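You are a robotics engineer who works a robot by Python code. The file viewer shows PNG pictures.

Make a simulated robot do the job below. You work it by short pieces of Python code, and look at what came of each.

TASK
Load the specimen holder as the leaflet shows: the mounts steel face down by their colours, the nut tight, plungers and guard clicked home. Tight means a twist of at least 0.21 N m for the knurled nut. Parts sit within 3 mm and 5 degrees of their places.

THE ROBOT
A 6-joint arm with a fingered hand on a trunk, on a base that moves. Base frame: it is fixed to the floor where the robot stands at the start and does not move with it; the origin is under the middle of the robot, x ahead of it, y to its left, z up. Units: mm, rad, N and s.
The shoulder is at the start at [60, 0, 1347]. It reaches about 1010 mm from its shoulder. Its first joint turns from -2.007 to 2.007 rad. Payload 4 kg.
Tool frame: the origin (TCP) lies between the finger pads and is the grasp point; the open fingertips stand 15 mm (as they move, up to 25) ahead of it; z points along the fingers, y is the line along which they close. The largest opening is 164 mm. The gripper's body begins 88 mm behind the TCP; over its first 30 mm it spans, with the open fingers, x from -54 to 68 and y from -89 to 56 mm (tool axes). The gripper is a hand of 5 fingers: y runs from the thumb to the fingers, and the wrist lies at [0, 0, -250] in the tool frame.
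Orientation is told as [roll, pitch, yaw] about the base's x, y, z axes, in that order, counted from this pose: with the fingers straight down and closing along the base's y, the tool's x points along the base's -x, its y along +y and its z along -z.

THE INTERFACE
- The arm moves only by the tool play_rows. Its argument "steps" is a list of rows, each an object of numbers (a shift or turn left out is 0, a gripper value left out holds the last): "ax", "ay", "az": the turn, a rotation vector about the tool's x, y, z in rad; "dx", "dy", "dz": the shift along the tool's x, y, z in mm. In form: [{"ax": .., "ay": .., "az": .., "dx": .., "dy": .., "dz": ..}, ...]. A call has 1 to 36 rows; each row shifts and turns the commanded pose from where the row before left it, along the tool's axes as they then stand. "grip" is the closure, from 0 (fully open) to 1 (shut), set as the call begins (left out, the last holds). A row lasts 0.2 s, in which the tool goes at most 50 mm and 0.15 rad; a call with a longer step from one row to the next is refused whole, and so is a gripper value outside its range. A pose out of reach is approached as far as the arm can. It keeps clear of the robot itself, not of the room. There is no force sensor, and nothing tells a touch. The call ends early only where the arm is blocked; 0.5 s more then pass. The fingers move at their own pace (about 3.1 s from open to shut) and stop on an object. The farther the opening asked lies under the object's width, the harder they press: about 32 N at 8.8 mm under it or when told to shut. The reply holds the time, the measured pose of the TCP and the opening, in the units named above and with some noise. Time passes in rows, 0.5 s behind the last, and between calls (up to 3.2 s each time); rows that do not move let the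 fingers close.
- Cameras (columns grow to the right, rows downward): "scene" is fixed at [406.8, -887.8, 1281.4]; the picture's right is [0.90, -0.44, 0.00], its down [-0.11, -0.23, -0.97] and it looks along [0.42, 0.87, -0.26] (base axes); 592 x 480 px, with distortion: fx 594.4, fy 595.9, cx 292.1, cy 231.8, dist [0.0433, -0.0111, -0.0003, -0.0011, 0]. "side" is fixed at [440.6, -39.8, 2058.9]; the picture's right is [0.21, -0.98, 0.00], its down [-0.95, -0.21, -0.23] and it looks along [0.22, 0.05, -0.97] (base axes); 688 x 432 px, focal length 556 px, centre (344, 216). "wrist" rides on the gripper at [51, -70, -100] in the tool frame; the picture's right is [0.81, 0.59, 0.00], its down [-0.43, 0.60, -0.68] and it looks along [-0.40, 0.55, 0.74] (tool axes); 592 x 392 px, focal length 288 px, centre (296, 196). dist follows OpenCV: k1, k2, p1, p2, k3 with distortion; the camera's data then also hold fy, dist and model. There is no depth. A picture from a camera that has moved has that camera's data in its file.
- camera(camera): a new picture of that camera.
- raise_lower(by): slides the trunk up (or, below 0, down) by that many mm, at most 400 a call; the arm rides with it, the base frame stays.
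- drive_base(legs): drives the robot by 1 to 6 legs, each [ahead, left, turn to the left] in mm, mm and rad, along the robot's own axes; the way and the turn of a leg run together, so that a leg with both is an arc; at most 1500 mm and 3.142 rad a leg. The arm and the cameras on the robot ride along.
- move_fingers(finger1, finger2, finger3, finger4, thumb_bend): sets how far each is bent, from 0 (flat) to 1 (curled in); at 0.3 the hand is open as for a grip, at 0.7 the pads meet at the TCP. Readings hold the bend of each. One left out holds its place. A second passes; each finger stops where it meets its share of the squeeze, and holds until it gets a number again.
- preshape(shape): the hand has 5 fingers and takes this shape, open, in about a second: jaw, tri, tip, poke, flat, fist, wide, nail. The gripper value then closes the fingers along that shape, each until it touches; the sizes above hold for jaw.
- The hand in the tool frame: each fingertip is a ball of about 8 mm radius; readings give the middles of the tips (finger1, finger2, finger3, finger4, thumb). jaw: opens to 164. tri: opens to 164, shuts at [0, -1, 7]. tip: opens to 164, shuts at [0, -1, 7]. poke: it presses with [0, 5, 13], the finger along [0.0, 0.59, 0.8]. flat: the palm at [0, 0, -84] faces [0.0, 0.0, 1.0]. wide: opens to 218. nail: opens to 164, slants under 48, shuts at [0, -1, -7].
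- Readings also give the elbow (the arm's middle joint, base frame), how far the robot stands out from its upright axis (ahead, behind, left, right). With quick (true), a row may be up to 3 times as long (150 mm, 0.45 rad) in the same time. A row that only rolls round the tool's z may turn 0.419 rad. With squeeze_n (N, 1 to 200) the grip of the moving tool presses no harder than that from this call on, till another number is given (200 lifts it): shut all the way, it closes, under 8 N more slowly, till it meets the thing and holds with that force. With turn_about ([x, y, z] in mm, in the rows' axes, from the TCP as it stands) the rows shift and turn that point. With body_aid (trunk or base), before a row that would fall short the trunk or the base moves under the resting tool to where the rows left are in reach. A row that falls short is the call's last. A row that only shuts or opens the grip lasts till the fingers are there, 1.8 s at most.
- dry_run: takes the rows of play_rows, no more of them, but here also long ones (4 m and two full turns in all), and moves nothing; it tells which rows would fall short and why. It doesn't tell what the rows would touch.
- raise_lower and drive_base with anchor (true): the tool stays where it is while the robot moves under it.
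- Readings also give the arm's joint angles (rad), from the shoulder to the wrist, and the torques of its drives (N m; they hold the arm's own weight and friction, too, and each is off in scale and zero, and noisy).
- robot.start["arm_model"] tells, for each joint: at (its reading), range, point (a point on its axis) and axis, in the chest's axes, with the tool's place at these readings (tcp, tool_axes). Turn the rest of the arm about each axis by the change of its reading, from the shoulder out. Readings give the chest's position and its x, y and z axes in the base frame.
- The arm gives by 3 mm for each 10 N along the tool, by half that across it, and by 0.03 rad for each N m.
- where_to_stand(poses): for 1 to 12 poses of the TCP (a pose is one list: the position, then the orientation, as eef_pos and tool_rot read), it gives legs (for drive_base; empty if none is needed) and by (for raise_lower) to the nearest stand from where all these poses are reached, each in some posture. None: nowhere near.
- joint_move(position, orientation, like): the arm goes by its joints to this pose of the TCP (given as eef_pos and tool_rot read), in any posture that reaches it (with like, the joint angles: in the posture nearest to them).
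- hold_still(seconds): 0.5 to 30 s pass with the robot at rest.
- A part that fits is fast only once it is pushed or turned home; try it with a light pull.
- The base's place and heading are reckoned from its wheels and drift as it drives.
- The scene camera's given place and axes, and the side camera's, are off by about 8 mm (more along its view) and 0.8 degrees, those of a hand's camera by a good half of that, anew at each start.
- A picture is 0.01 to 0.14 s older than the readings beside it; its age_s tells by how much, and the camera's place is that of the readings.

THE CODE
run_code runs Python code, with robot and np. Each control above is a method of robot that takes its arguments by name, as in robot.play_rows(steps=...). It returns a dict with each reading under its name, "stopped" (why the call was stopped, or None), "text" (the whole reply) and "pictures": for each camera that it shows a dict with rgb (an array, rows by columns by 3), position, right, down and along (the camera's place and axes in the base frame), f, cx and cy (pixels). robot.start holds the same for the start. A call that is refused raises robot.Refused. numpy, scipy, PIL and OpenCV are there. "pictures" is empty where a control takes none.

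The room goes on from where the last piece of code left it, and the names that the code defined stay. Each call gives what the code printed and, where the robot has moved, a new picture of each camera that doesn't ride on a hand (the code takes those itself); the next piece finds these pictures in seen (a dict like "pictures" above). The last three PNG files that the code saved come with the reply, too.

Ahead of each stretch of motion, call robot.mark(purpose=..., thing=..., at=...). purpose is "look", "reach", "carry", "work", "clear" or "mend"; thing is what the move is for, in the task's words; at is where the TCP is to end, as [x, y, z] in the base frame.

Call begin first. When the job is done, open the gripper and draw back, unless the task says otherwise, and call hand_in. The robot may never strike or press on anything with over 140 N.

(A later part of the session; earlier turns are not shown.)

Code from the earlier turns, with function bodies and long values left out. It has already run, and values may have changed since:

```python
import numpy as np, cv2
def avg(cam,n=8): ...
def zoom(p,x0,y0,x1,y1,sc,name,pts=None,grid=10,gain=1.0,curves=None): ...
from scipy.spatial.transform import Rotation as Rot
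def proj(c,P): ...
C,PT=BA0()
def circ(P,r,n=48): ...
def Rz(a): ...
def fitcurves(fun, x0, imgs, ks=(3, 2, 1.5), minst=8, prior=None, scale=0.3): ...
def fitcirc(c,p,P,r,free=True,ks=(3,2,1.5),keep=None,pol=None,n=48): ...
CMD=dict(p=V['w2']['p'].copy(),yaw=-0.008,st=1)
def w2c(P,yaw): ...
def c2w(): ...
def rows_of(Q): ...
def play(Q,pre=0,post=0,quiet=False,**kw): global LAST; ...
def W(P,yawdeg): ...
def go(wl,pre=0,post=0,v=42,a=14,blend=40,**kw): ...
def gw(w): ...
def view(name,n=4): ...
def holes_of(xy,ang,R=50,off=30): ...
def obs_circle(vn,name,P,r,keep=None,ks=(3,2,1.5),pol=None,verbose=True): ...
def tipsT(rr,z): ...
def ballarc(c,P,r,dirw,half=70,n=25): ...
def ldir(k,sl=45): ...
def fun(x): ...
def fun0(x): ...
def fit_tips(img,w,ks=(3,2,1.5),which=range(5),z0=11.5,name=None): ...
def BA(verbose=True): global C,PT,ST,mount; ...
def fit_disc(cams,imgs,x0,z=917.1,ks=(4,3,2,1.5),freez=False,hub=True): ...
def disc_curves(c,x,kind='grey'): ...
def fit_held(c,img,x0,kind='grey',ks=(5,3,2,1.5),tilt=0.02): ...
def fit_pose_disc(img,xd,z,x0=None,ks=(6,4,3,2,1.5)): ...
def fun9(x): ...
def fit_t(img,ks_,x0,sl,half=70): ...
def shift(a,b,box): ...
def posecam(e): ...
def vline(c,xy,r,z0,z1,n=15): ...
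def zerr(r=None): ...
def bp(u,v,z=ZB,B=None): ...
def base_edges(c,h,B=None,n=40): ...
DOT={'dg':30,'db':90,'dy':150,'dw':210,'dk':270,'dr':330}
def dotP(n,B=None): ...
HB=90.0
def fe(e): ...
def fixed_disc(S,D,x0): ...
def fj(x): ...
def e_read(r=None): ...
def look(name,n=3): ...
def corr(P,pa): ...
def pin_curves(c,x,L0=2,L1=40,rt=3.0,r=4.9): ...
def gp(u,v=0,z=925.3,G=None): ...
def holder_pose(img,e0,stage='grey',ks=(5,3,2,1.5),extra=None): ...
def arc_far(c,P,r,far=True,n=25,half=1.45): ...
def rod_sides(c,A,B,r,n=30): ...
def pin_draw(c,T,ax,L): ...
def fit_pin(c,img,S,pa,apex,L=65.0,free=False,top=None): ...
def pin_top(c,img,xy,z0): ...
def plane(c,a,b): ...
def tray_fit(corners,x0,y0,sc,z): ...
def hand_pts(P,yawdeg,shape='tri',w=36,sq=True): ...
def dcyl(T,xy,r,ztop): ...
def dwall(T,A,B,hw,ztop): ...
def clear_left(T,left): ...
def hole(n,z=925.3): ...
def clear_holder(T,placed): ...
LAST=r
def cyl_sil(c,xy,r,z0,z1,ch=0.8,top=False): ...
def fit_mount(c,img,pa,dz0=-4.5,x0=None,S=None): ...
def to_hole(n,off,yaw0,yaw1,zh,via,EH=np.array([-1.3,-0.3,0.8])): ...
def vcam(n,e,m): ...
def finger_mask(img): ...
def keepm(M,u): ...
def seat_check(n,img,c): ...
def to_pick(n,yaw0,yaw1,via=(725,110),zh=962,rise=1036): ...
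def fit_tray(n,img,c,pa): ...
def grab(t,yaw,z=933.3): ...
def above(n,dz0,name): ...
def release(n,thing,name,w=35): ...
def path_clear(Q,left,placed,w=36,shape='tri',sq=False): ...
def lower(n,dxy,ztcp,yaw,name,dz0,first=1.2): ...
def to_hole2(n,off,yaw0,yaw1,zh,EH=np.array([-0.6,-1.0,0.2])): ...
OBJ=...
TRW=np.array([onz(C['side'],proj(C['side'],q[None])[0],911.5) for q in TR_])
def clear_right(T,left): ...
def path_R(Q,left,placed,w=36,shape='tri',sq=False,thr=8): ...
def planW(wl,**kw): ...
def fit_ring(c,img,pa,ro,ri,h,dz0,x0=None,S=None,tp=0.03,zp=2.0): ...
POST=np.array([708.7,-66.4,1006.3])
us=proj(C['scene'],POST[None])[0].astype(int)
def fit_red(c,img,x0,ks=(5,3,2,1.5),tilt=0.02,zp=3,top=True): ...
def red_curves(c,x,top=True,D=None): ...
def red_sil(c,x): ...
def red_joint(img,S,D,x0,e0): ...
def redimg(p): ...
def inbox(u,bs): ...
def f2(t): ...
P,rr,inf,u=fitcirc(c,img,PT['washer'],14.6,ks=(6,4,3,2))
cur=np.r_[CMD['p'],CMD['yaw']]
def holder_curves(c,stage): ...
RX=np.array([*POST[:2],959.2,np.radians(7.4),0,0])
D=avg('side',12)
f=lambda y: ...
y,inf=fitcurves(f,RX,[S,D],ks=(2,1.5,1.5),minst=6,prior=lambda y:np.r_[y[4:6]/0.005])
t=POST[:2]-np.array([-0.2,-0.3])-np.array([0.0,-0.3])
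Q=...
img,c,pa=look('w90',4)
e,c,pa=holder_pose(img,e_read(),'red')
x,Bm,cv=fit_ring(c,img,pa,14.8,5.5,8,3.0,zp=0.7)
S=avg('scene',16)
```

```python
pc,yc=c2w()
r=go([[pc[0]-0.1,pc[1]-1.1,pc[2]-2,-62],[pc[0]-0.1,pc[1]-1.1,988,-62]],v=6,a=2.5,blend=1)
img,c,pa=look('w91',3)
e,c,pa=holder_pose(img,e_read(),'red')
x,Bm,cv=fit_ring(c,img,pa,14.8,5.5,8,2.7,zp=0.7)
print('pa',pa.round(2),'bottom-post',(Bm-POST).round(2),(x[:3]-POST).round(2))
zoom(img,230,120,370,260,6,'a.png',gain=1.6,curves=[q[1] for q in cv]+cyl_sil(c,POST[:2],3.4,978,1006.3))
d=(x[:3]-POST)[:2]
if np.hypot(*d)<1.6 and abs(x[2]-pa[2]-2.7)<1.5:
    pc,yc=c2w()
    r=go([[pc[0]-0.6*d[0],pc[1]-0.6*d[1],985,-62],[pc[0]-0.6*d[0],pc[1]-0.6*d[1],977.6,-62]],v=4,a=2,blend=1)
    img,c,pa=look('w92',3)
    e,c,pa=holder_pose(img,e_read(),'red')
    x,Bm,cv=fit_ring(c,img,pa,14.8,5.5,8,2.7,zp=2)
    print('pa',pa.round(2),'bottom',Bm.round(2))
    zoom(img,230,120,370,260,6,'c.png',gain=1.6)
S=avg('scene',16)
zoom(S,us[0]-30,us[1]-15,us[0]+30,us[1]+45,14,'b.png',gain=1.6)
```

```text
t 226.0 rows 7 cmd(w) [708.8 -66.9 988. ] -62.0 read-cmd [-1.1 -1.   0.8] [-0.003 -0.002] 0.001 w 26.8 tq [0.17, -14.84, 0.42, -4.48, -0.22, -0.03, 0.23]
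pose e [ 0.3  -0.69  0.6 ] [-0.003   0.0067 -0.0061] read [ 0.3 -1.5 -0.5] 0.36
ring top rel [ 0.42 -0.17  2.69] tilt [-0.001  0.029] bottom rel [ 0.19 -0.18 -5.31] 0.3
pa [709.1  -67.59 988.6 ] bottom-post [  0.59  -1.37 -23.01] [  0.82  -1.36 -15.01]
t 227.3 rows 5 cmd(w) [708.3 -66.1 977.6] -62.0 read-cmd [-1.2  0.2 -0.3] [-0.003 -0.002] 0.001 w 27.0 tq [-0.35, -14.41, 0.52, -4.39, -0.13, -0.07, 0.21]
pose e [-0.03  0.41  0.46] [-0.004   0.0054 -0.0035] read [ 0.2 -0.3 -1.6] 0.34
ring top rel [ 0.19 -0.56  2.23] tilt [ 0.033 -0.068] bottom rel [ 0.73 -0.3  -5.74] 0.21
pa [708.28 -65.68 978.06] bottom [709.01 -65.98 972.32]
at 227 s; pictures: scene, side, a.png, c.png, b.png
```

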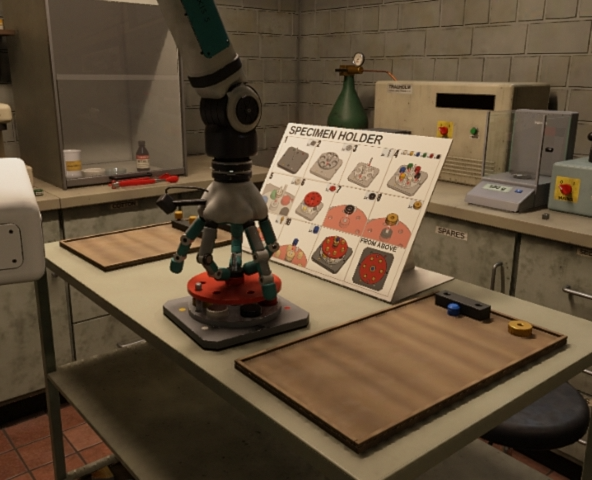

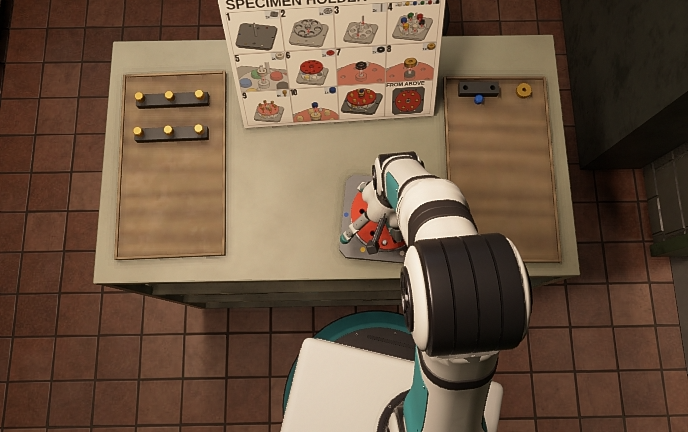

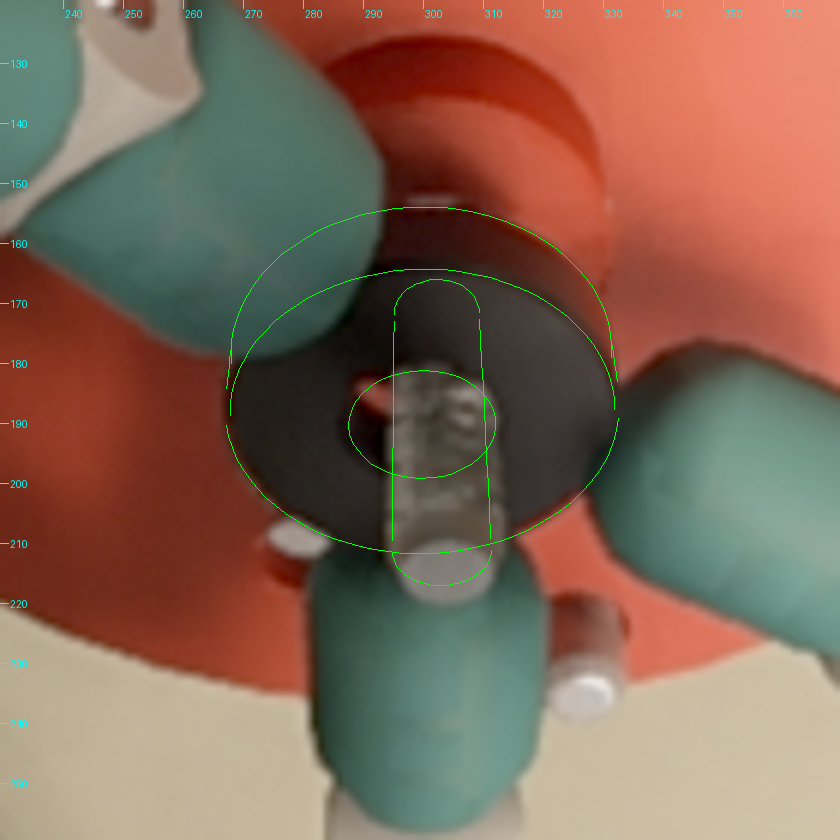

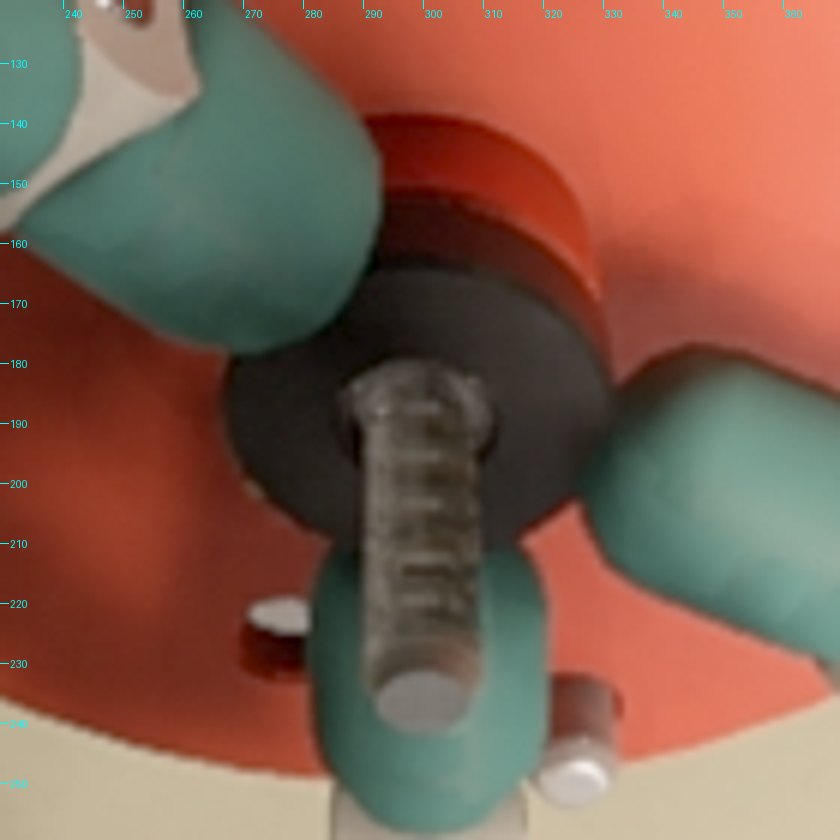

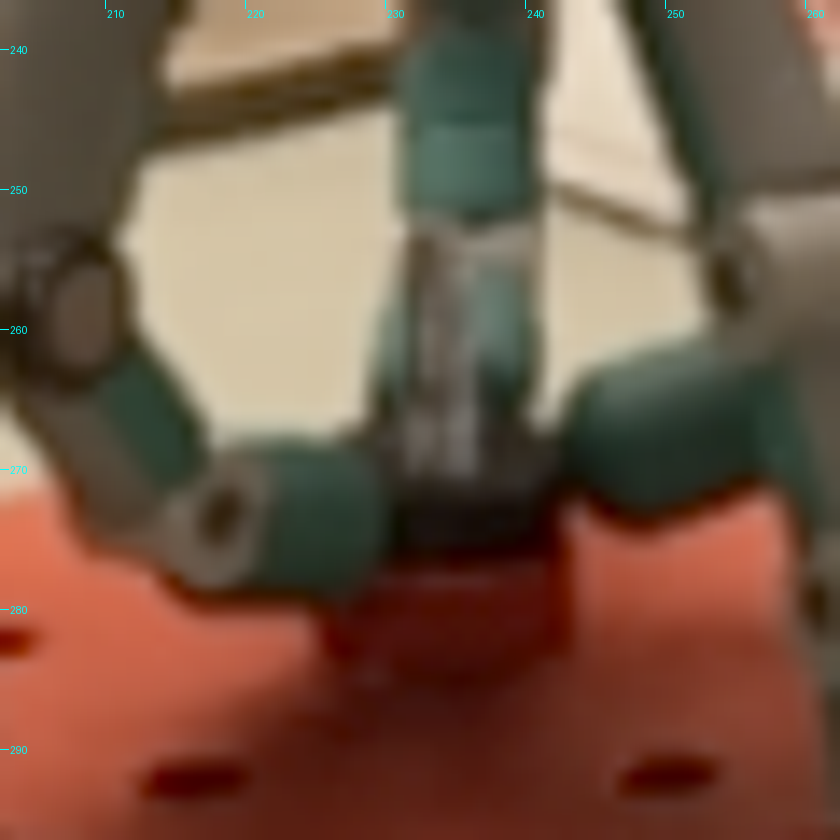

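```python
robot.mark(purpose='clear',thing='black washer',at=[float(CMD['p'][0]),float(CMD['p'][1]),1030.0])
cur=np.r_[CMD['p'],CMD['yaw']]
r=play([cur],grip=gw(41))
img,c,pa=look('w93',4)
e,c,pa=holder_pose(img,e_read(),'red')
f=lambda x:[(0,proj(c,circ([POST[0],POST[1],x[0]],x[1],64)),None,None)]
x,inf=fitcurves(f,[979,14.7],[img],ks=(4,3,2,1.5),minst=5,prior=lambda y:np.r_[(y[1]-14.7)/0.3]); print('washer top',x,inf['med'])
img12=avg('wrist',12)
zoom(img12,270,160,330,250,11,'a.png',gain=1.5)
def dbox(T,cxy,ang,hl,hw,ztop):
    q=(T[:,:2]-cxy)@Rz(ang)[:2,:2]; d=np.c_[abs(q[:,0])-hl,abs(q[:,1])-hw,T[:,2]-ztop]
    return (np.linalg.norm(np.clip(d,0,None),axis=1)+np.minimum(d.max(1),0)-T[:,3]).min()
D=avg('side',16); S=avg('scene',16)
RC=np.array([1041.5,-208.]); RA=np.radians(-77)
def rackc(z): return np.array([[*(RC+Rz(RA)[:2,:2]@np.array(k)),z] for k in ((44,14),(44,-14),(-44,-14),(-44,14),(44,14))])
zoom(D,440,65,555,120,8,'b.png',curves=[proj(C['side'],rackc(926)),proj(C['side'],circ(PT['nut'],16.5,32)),proj(C['side'],np.r_[TRW,TRW[:1]])])
zoom(S,425,280,575,350,6.5,'c.png',gain=1.4,curves=[proj(C['scene'],rackc(926)),proj(C['scene'],circ(PT['nut'],16.5,32)),proj(C['scene'],np.r_[TRW,TRW[:1]])])
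def clear_right(T,left):
    d={n:dcyl(T,*OBJ[n]) for n in left}
    for i in range(4): d['wall%d'%i]=dwall(T,TRW[i],TRW[(i+1)%4],3,912)
    d['rack']=dbox(T,RC,RA,44,14,926)
    return {k:round(float(v),1) for k,v in d.items() if v<8}
for yw in range(-250,80,6): print(yw,'nail',clear_right(hand_pts([*PT['nut'][:2],912.5],yw,'nail',37),['guard']),'tri',clear_right(hand_pts([*PT['nut'][:2],928.5],yw,'tri',37),['guard']))
```

```text
t 229.0 rows 1 cmd(w) [708.3 -66.1 977.6] -62.0 read-cmd [-1.4  0.2 -0.2] [-0.003 -0.002] 0.001 w 40.1 tq [0.31, -14.52, 0.43, -4.79, -0.08, -0.1, 0.2]
pose e [-0.5   0.64  0.34] [-0.0039  0.0047 -0.0046] read [-0.  -0.3 -1.5] 0.34
washer top [978.96902113  14.49143102] 0.43
-250 nail {'wall0': -6.8, 'wall1': 6.4, 'rack': -9.5} tri {'wall0': -4.4, 'rack': -8.5}
-244 nail {'wall0': -6.7, 'wall1': 3.3, 'rack': -18.4} tri {'wall0': -4.1, 'rack': -16.8}
-238 nail {'guard': -1.4, 'wall0': -6.3, 'wall1': 0.6, 'rack': -20.8} tri {'guard': -0.6, 'wall0': -3.5, 'rack': -16.8}
-232 nail {'guard': -12.0, 'wall0': -6.3, 'wall1': -1.4, 'rack': -11.6} tri {'guard': -9.3, 'wall0': -2.7, 'rack': -11.0}
-226 nail {'guard': -16.9, 'wall0': -5.8, 'wall1': -2.8, 'rack': -2.8} tri {'guard': -12.0, 'wall0': -1.6, 'rack': -1.4}
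-220 nail {'guard': -6.2, 'wall0': -5.4, 'wall1': -3.5, 'rack': 5.7} tri {'guard': -4.9, 'wall0': -0.4, 'wall1': 7.9, 'rack': 7.7}
-214 nail {'guard': 4.3, 'wall0': -4.8, 'wall1': -3.7} tri {'guard': 4.7, 'wall0': 1.2, 'wall1': 7.3}
-208 nail {'wall0': -4.1, 'wall1': -3.8} tri {'wall0': 3.1, 'wall1': 6.9}
-202 nail {'wall0': -2.8, 'wall1': -3.8} tri {'wall0': 5.3, 'wall1': 6.8}
-196 nail {'wall0': 0.1, 'wall1': -3.8, 'rack': 4.8} tri {'wall0': 7.8, 'wall1': 7.0}
-190 nail {'wall0': 3.9, 'wall1': -3.7, 'rack': -0.1} tri {'wall1': 7.5, 'rack': 7.5}
-184 nail {'wall0': 6.9, 'wall1': -3.3, 'rack': -3.1} tri {'rack': 5.9}
-178 nail {'wall0': 2.7, 'wall1': -2.3, 'rack': -4.5} tri {'rack': 4.9}
-172 nail {'wall0': -1.0, 'wall1': -0.7, 'rack': -5.2} tri {'wall0': 6.9, 'rack': 4.3}
-166 nail {'wall0': -3.4, 'wall1': 0.6, 'rack': -5.4} tri {'wall0': 4.6, 'rack': 4.1}
-160 nail {'wall0': -4.3, 'wall1': -1.4, 'rack': -5.0} tri {'wall0': 2.5, 'rack': 4.4}
-154 nail {'wall0': -5.1, 'wall1': -2.8, 'rack': -4.1} tri {'wall0': 0.6, 'rack': 5.2}
-148 nail {'wall0': -5.6, 'wall1': -3.5, 'rack': -1.0} tri {'wall0': -0.8, 'wall1': 7.9, 'rack': 6.6}
-142 nail {'wall0': -6.0, 'wall1': -3.7, 'rack': 4.0} tri {'wall0': -2.0, 'wall1': 7.3}
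-136 nail {'wall0': -6.3, 'wall1': -3.8} tri {'wall0': -3.0, 'wall1': 6.9}
-130 nail {'wall0': -6.5, 'wall1': -3.8} tri {'wall0': -3.7, 'wall1': 6.8}
-124 nail {'wall0': -6.7, 'wall1': -7.0} tri {'wall0': -4.2, 'wall1': 1.0}
-118 nail {'wall0': -11.7, 'wall1': -10.6, 'rack': 7.4} tri {'wall0': -4.4, 'wall1': -2.8}
-112 nail {'wall0': -9.9, 'wall1': -9.5, 'rack': -1.0} tri {'wall0': -4.5, 'wall1': -2.4, 'rack': 0.8}
-106 nail {'wall0': -6.8, 'wall1': -2.3, 'rack': -9.5} tri {'wall0': -4.4, 'wall1': 2.3, 'rack': -8.5}
-100 nail {'wall0': -6.7, 'wall1': -0.7, 'rack': -18.4} tri {'wall0': -4.1, 'rack': -16.8}
-94 nail {'guard': -1.4, 'wall0': -6.3, 'wall1': 1.6, 'rack': -20.8} tri {'guard': -0.6, 'wall0': -3.5, 'rack': -16.8}
-88 nail {'guard': -12.0, 'wall0': -6.3, 'wall1': 4.4, 'rack': -11.6} tri {'guard': -9.3, 'wall0': -2.7, 'rack': -11.0}
-82 nail {'guard': -16.9, 'wall0': -5.8, 'wall1': 7.9, 'rack': -2.8} tri {'guard': -12.0, 'wall0': -1.6, 'rack': -1.4}
-76 nail {'guard': -6.2, 'wall0': -5.6, 'rack': 5.7} tri {'guard': -4.9, 'wall0': -0.8, 'rack': 7.7}
-70 nail {'guard': 4.3, 'wall0': -6.0} tri {'guard': 4.7, 'wall0': -2.0}
-64 nail {'wall0': -6.3} tri {'wall0': -3.0}
-58 nail {'wall0': -6.5} tri {'wall0': -3.7}
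-52 nail {'wall0': -6.7, 'rack': 4.8} tri {'wall0': -4.2}
-46 nail {'wall0': -6.8, 'rack': -0.1} tri {'wall0': -4.4, 'rack': 7.5}
-40 nail {'wall0': -6.8, 'rack': -3.1} tri {'wall0': -4.5, 'rack': 5.9}
-34 nail {'wall0': -6.8, 'wall1': 6.4, 'rack': -4.5} tri {'wall0': -4.4, 'rack': 4.9}
-28 nail {'wall0': -6.7, 'wall1': 3.3, 'rack': -5.2} tri {'wall0': -4.1, 'rack': 4.3}
-22 nail {'wall0': -6.3, 'wall1': 0.6, 'rack': -5.4} tri {'wall0': -3.5, 'rack': 4.1}
-16 nail {'wall0': -6.3, 'wall1': -1.4, 'rack': -5.0} tri {'wall0': -2.7, 'rack': 4.4}
-10 nail {'wall0': -5.8, 'wall1': -2.8, 'rack': -4.1} tri {'wall0': -1.6, 'rack': 5.2}
-4 nail {'wall0': -5.4, 'wall1': -3.5, 'rack': -1.0} tri {'wall0': -0.4, 'wall1': 7.9, 'rack': 6.6}
2 nail {'wall0': -4.8, 'wall1': -3.7, 'rack': 4.0} tri {'wall0': 1.2, 'wall1': 7.3}
8 nail {'wall0': -4.1, 'wall1': -3.8} tri {'wall0': 3.1, 'wall1': 6.9}
14 nail {'wall0': -2.8, 'wall1': -3.8} tri {'wall0': 5.3, 'wall1': 6.8}
20 nail {'wall0': 0.1, 'wall1': -7.0, 'rack': 4.8} tri {'wall0': 7.8, 'wall1': 1.0}
26 nail {'wall0': 3.9, 'wall1': -10.6, 'rack': -0.1} tri {'wall1': -2.8, 'rack': 7.5}
32 nail {'wall0': 6.9, 'wall1': -9.5, 'rack': -3.1} tri {'wall1': -2.4, 'rack': 5.9}
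38 nail {'wall0': 2.7, 'wall1': -2.3, 'rack': -4.5} tri {'wall1': 2.3, 'rack': 4.9}
44 nail {'wall0': -1.0, 'wall1': -0.7, 'rack': -5.2} tri {'wall0': 6.9, 'rack': 4.3}
50 nail {'wall0': -3.4, 'wall1': 1.6, 'rack': -5.4} tri {'wall0': 4.6, 'rack': 4.1}
56 nail {'wall0': -4.3, 'wall1': 4.4, 'rack': -5.0} tri {'wall0': 2.5, 'rack': 4.4}
62 nail {'wall0': -5.1, 'wall1': 7.9, 'rack': -4.1} tri {'wall0': 0.6, 'rack': 5.2}
68 nail {'wall0': -5.6, 'rack': -1.0} tri {'wall0': -0.8, 'rack': 6.6}
74 nail {'wall0': -6.0, 'rack': 4.0} tri {'wall0': -2.0}
at 229 s; pictures: scene, side, a.png, b.png, c.png
```

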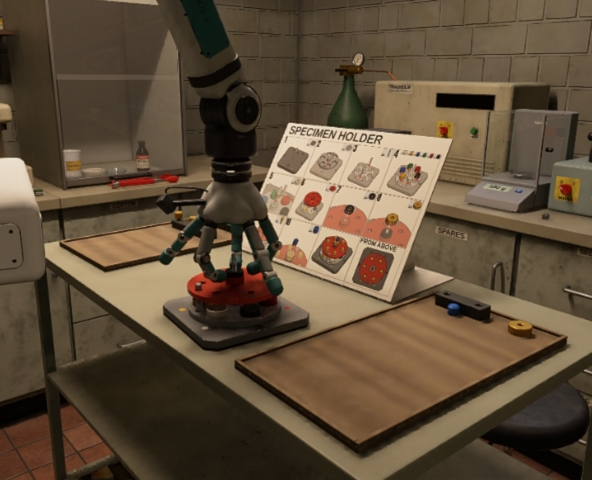

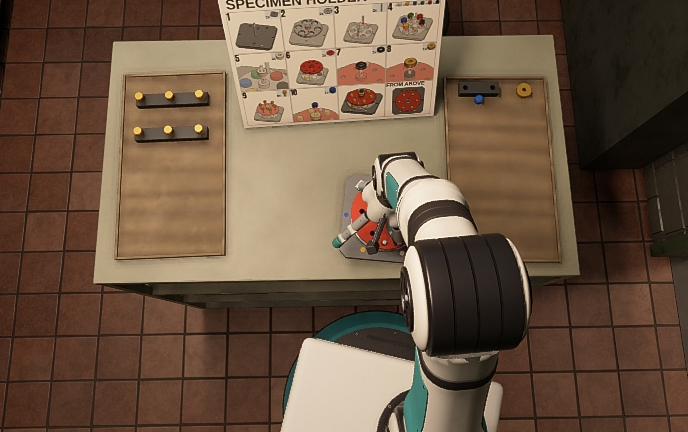

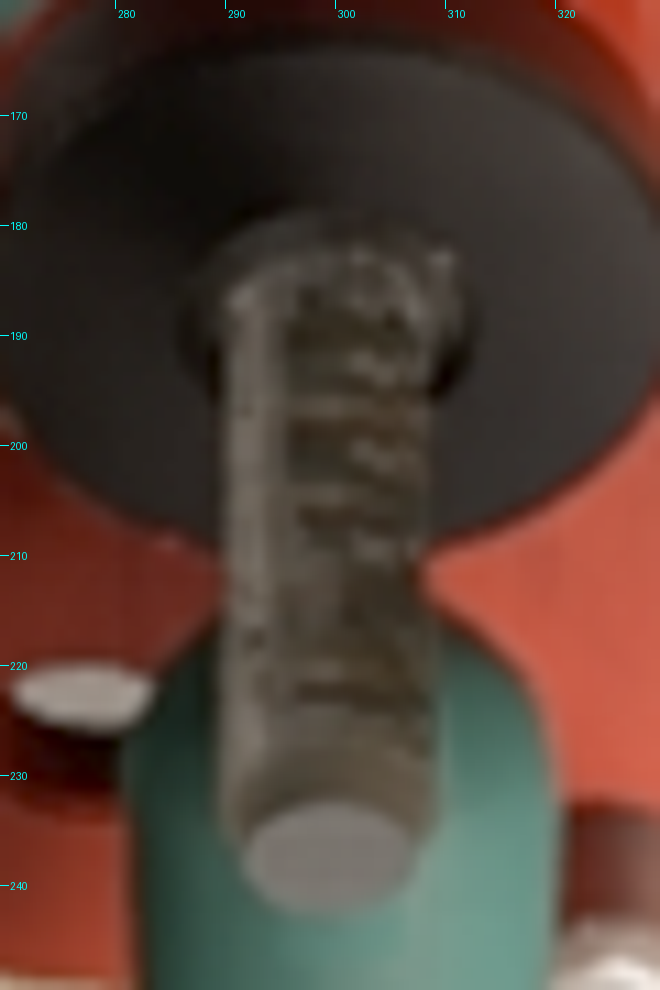

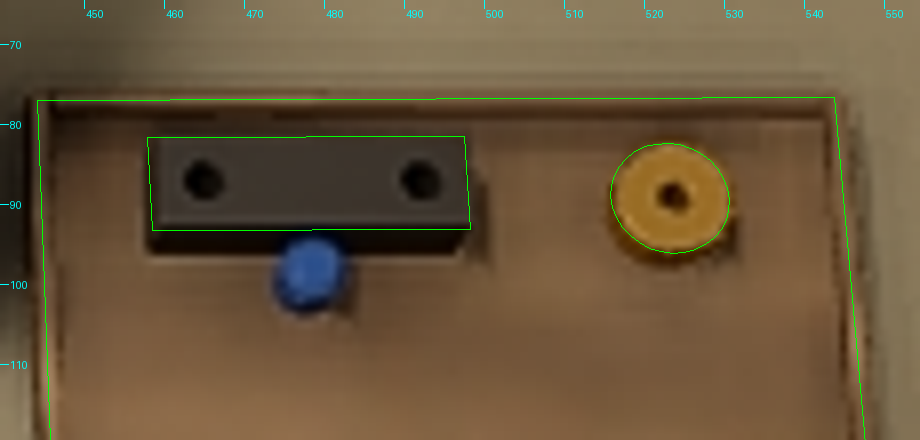

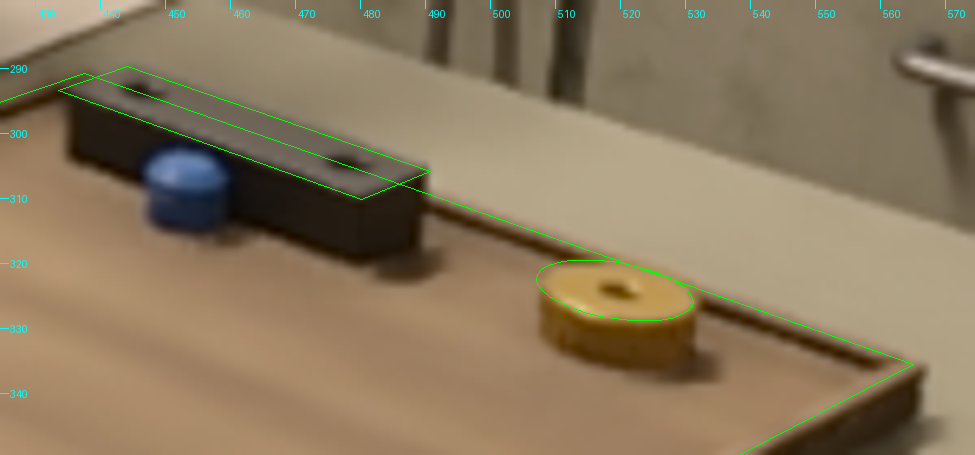

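```python
pc,yc=c2w()
r=go([[pc[0],pc[1],1036,-62]],v=36,a=12)
robot.mark(purpose='reach',thing='knurled nut',at=[float(v) for v in w2c(np.r_[PT['nut'][:2],928],0)[0]])
r=robot.preshape(shape='tri')
t=PT['nut'][:2]+np.array([0.8,-0.6])
Q=planW([[860,-255,1030,-25],[t[0],t[1],995,15],[t[0],t[1],950,15]],v=44,a=9,blend=[70,30],wmax=0.14)
Qd=np.r_[Q,[W([t[0]+2,t[1],927],15)]]; print(robot.dry_run(steps=rows_of(Qd))['text'][:100])
r=play(Q,grip=gw(41),squeeze_n=10)
img,c,pa=look('w94',6)
P,rr,inf,u=fitcirc(c,img,PT['nut'],16.3,ks=(6,4,3,2)); print(P,rr,inf['med'],(P-pa).round(2))
P2,rr2,inf,u=fitcirc(c,img,P,4.2,ks=(3,2)); print(P2,rr2,inf['med'],(P2-pa).round(2))
zoom(img,0,0,592,392,1.6,'a.png',grid=50,curves=[proj(c,circ(P,rr,48))])
zoom(img,250,95,350,195,9,'b.png',gain=1.4)
```

```text
t 230.4 rows 5 cmd(w) [ 708.3  -66.1 1036. ] -62.0 read-cmd [-1.3 -2.9 -0.3] [-0.003 -0.002] 0.001 w 40.1 tq [0.24, -12.74, 0.29, -6.17, -0.09, 0.01, 0.17]
every row is in reach
fingertips at the last pose, as now bent (base frame): [[966.0, -376.0, 937.0]
t 235.7 rows 16 cmd(w) [1063.3 -308.2  950. ] 15.0 read-cmd [-1.4 -0.1 -3.4] [ 0.002 -0.002] 0.002 w 40.6 tq [0.21, -29.38, 0.37, -8.63, -0.11, -0.2, 0.23]
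[1061.9522688  -308.92915814  920.34565094] 15.217708336141271 0.13 [ -1.38  -0.13 -24.92]
[1061.93120086 -308.89122845  920.34565094] 4.77981300340048 0.05 [ -1.41  -0.09 -24.92]
at 236 s; pictures: scene, side, a.png, b.png
```

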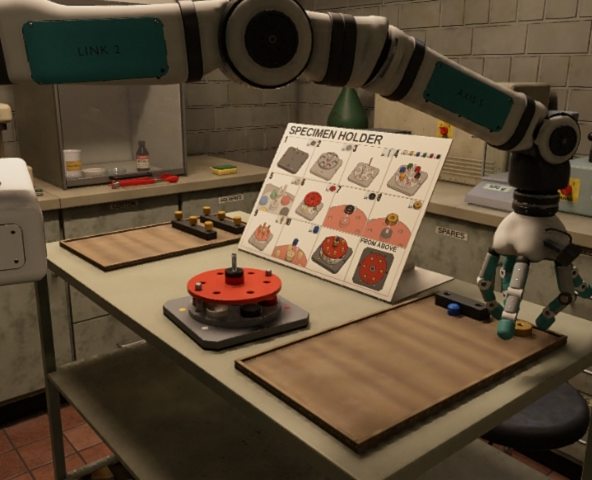

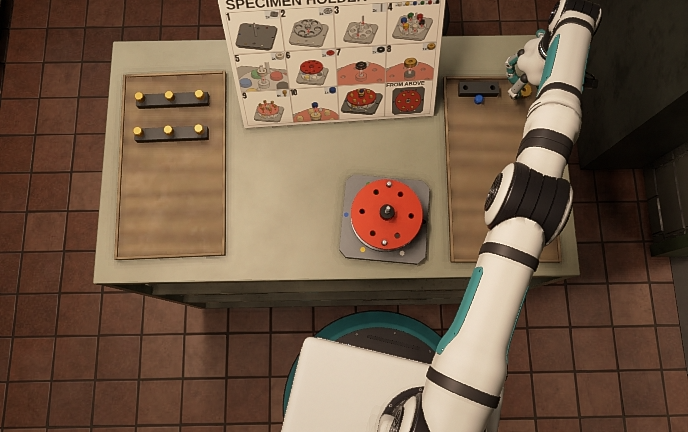

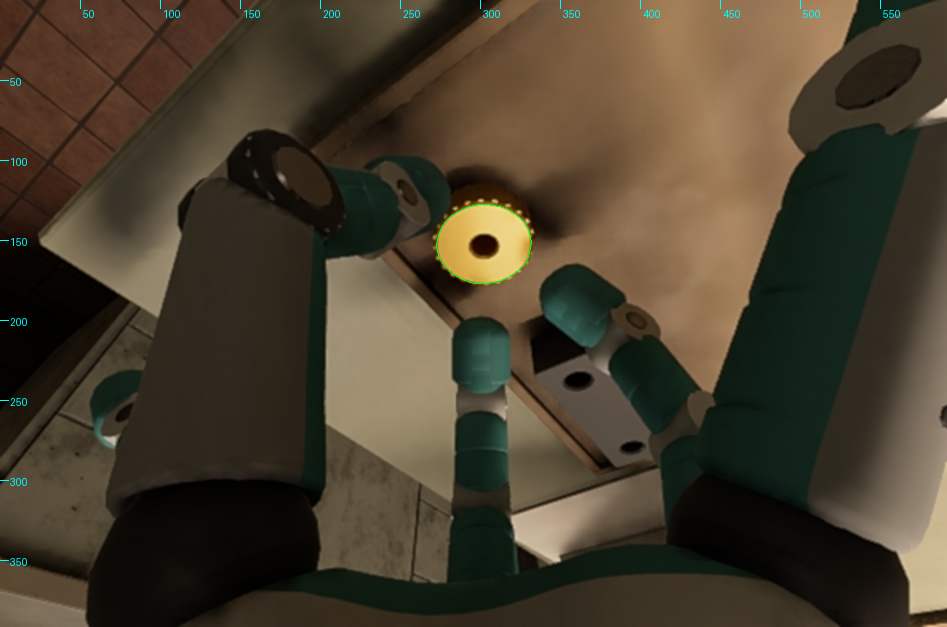

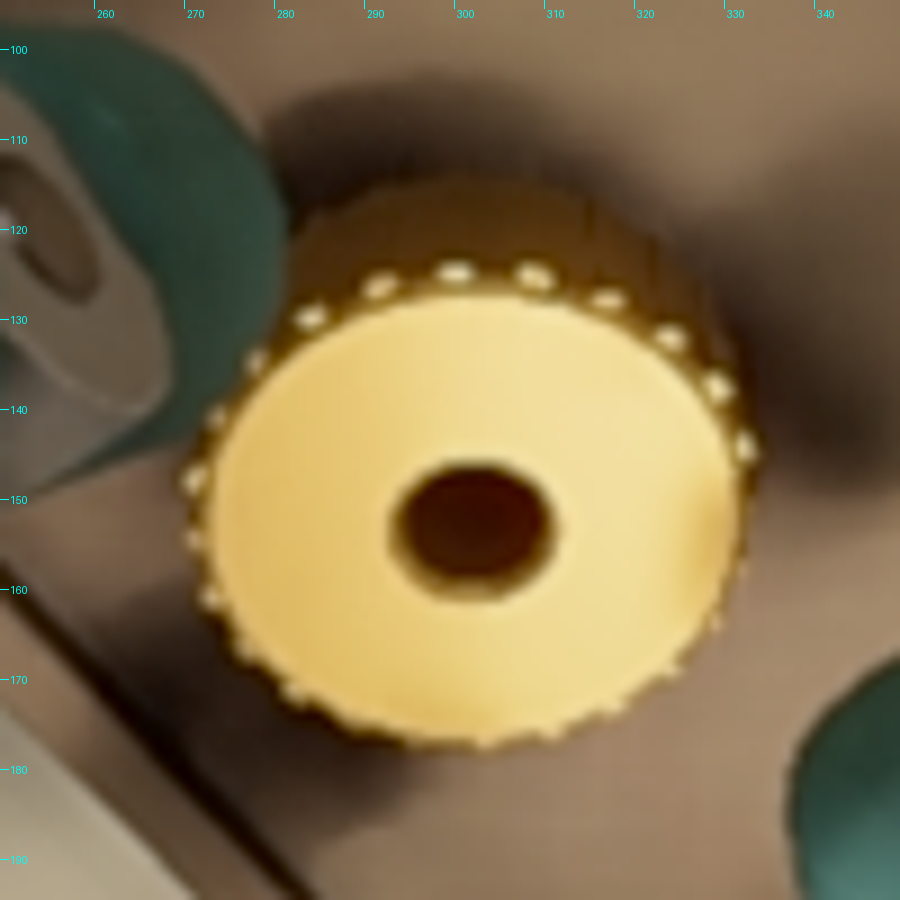

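```python
r=go([[1062.6,-308.2,937,15],[1062.6,-308.2,930.0,15]],v=7,a=3.5,blend=3)
img,c,pa=look('w95',3)
for z in (919.3,920.3,921.3):
    P,rr,inf,u=fitcirc(c,img,np.r_[pa[:2],z],15.2,ks=(6,4,3,2)); print(P.round(2),round(rr,2),inf['med'],(P-pa).round(2))
print(LAST['fingertips'])
zoom(img,220,100,380,240,5,'b.png',gain=1.4)
```

```text
t 237.2 rows 5 cmd(w) [1062.6 -308.2  930. ] 15.0 read-cmd [ 0.3 -0.3 -0.9] [0.002 0.   ] 0.002 w 40.6 tq [0.78, -29.02, 0.51, -8.62, -0.16, -0.04, 0.15]
[1064.06 -308.29  919.3 ] 15.4 0.15 [-0.28  0.72 -8.46]
[1063.8  -309.04  920.3 ] 15.26 0.15 [-0.55 -0.03 -7.46]
[1063.53 -309.79  921.3 ] 15.11 0.15 [-0.81 -0.78 -6.46]
[[112.9, -36.1, -10.7], [16.3, 22.0, 5.7], [-16.9, 23.0, 6.9], [-113.3, -36.9, -10.7], [0.4, -29.3, 7.2]]
at 237 s; pictures: scene, side, b.png
```

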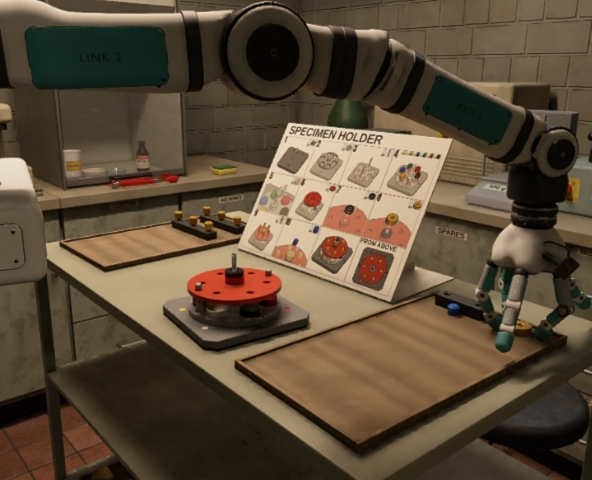

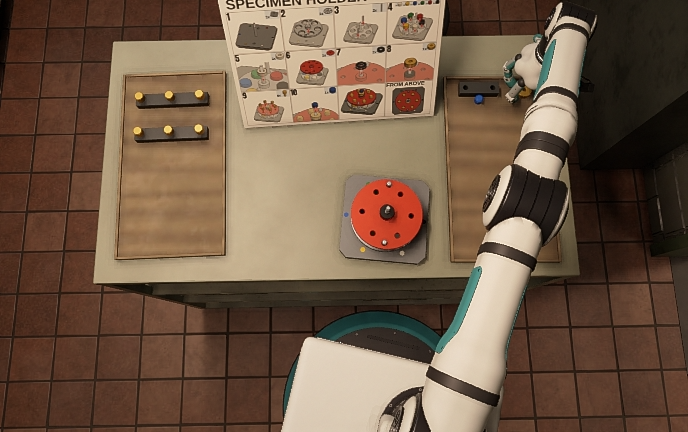

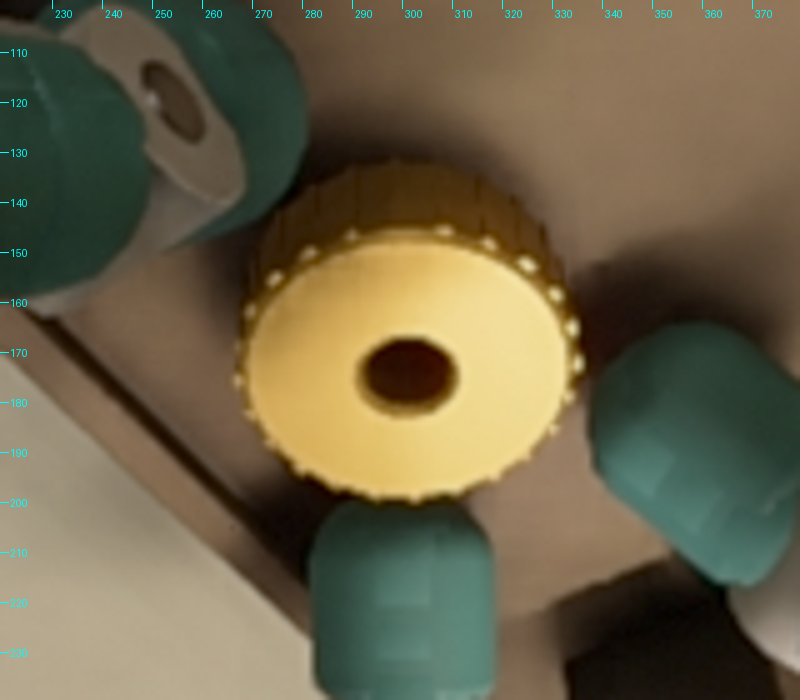

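```python
cur=np.r_[CMD['p'],CMD['yaw']]
r=play([cur],post=3,grip=1.0,squeeze_n=10)
print(LAST['fingertips'])
def fit_nut(c,img,pa,dz0,zp=1.5,tp=0.03,x0=None):
    def cur(c,x):
        M=Rot.from_rotvec([x[3],x[4],0]).as_matrix(); T=lambda P:proj(c,x[:3]+P@M.T)
        return [T(circ([0,0,0],15.24,72)),T(circ([0,0,0],4.78,40))]
    f=lambda x:[(0,u,None,None) for u in cur(c,x)]
    x0=np.r_[pa+[0,0,dz0],0,0] if x0 is None else x0
    x,inf=fitcurves(f,x0,[img],ks=(5,3,2,1.5),minst=5,prior=lambda y:np.r_[y[3:]/tp,(y[:2]-x0[:2])/4,(y[2]-x0[2])/zp])
    ax=Rot.from_rotvec([x[3],x[4],0]).as_matrix()[:,2]; Bm=x[:3]-13.2*ax
    print('nut top rel',(x[:3]-pa).round(2),'tilt',x[3:].round(3),'bottom rel',(Bm-pa).round(2),inf['med']); return x,Bm,[q[1] for q in f(x)]
img,c,pa=look('w96',3); x,Bm,cv=fit_nut(c,img,pa,-7.5)
robot.mark(purpose='carry',thing='knurled nut',at=[float(v) for v in w2c(np.r_[POST[:2],1025],0)[0]])
r=go([[1062.6,-308.2,956,15]],v=8,a=3.5)
print(LAST['fingertips'])
img,c,pa=look('w97',3); x,Bm,cv=fit_nut(c,img,pa,-7.5)
zoom(img,220,100,380,240,5,'b.png',gain=1.4,curves=cv)
S=avg('scene',12); zoom(S,470,265,570,345,9,'c.png',gain=1.5)
```

```text
t 239.1 rows 4 cmd(w) [1062.6 -308.2  930. ] 15.0 read-cmd [ 0.1 -0.4 -0.9] [0.002 0.001] 0.003 w 26.5 tq [0.5, -29.55, 0.59, -8.59, -0.19, -0.29, 0.21]
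[[94.1, -31.1, 3.1], [13.0, 17.4, 7.4], [-12.4, 16.8, 7.3], [-95.1, -31.2, 2.9], [-0.6, -20.3, 6.3]]
nut top rel [-0.79 -0.07 -7.13] tilt [-0.008 -0.023] bottom rel [ -0.49  -0.18 -20.32] 0.16
t 240.6 rows 6 cmd(w) [1062.6 -308.2  956. ] 15.0 read-cmd [-1.1 -0.3 -0.9] [0.002 0.   ] 0.003 w 26.5 tq [0.12, -29.71, 0.5, -9.09, -0.19, -0.04, 0.21]
[[94.2, -30.8, 4.1], [13.0, 17.4, 7.4], [-12.4, 16.8, 7.3], [-93.7, -30.1, 3.1], [-0.6, -20.3, 6.3]]
nut top rel [-0.76  0.1  -7.42] tilt [-0.001 -0.013] bottom rel [ -0.58   0.09 -20.62] 0.12
at 241 s; pictures: scene, side, b.png, c.png
```

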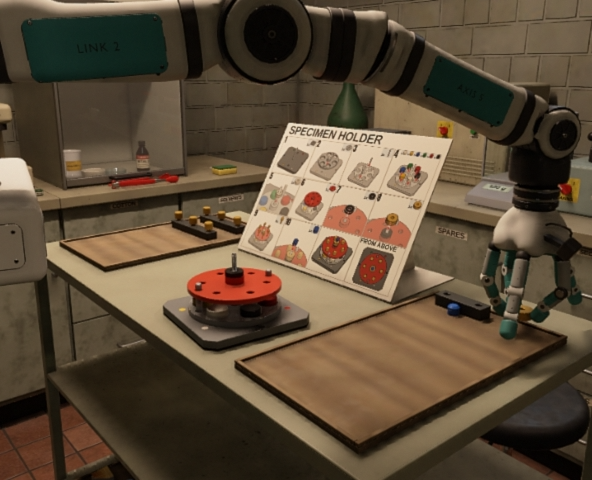

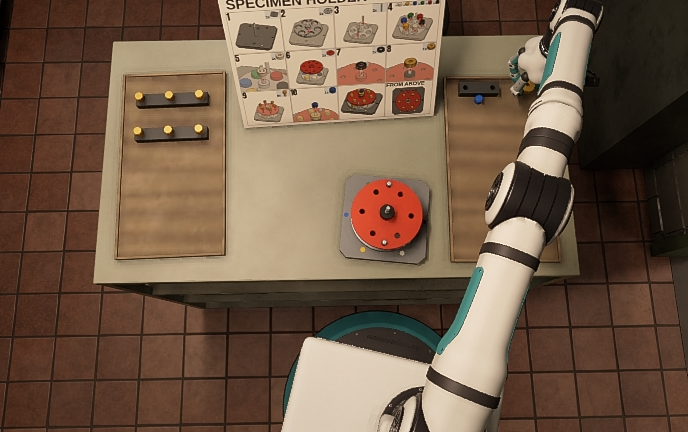

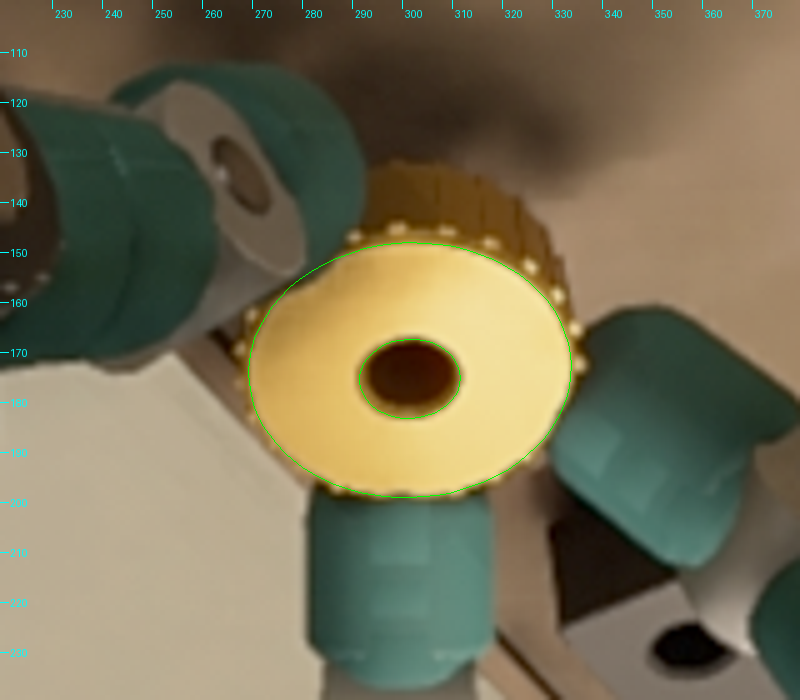

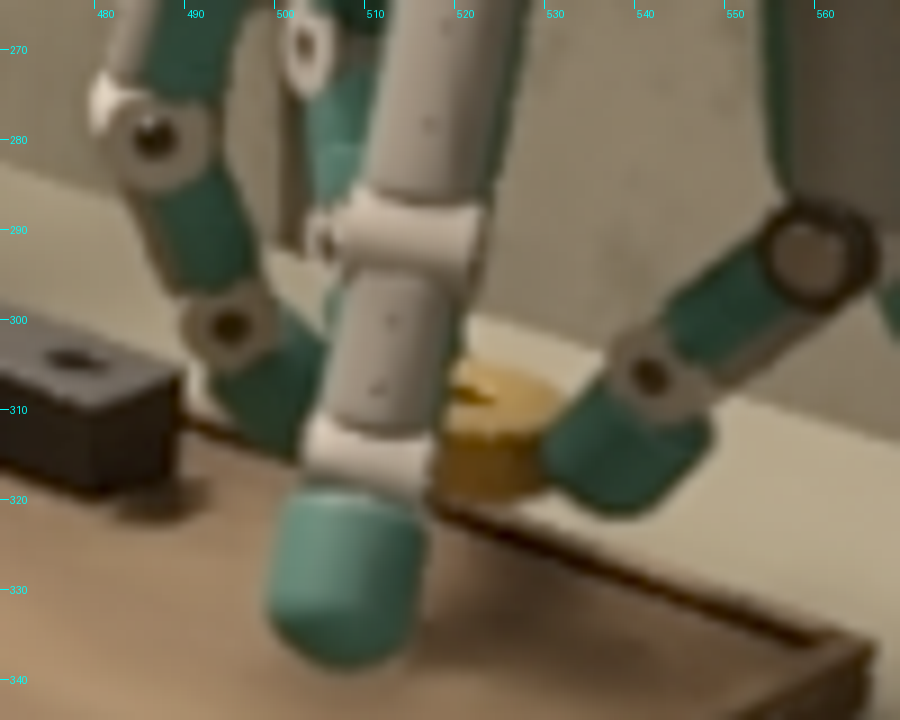

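```python
o=(Rz(np.radians(77))@np.r_[-0.6,0.1,0])[:2]
t=POST[:2]-o-np.array([-0.3,0.5])
Q=planW([[1030,-298,1005,18],[850,-235,1046,50],[t[0],t[1],1046,92],[t[0],t[1],1031.5,92]],v=42,a=8,blend=[40,70,10],wmax=0.14)
r=play(Q); print(r['joint angles'])
img,c,pa=look('w98',4)
RX=np.array([708.45,-66.65,959.4,np.radians(7.37),0,0])
e,c,pa=holder_pose(img,e_read(),'red')
x,Bm,cv=fit_nut(c,img,pa,-7.5,zp=0.7)
print('pa',pa.round(2),'bottom-post',(Bm-POST).round(2),(x[:3]-POST).round(2))
zoom(img,230,80,370,220,6,'a.png',gain=1.6,curves=cv+cyl_sil(c,POST[:2],3.9,979,1006.3)+[proj(c,circ([*POST[:2],979.2],14.7,48))])
S=avg('scene',16)
zoom(S,us[0]-30,us[1]-30,us[0]+30,us[1]+30,14,'b.png',gain=1.6,curves=[proj(C['scene'],circ(x[:3],15.24,48)),proj(C['scene'],circ(Bm,16.3,48))])
zoom(img,0,0,592,392,1.6,'c.png',grid=50,curves=holder_curves(c,'red'))
```

```text
t 244.9 rows 17 cmd(w) [ 709.2  -66.3 1031.5] 92.0 read-cmd [-0.9 -0.9  1.3] [ 0.005 -0.003] -0.001 w 27.2 tq [0.58, -13.33, 0.51, -5.79, -0.08, -0.22, 0.14]
[-0.314, 0.293, 0.0, 2.25, 0.009, 0.6, -2.875]
pose e [-0.31  0.22  0.74] [ 0.0009  0.002  -0.0055] read [ 0.5 -1.4  0. ] 0.35
nut top rel [-0.44  0.21 -7.51] tilt [-0.017  0.001] bottom rel [-4.600e-01 -2.000e-02 -2.071e+01] 0.23
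pa [ 708.92  -66.12 1032.24] bottom-post [-0.24  0.26  5.23] [-0.22  0.48 18.43]
at 245 s; pictures: scene, side, a.png, b.png, c.png
```

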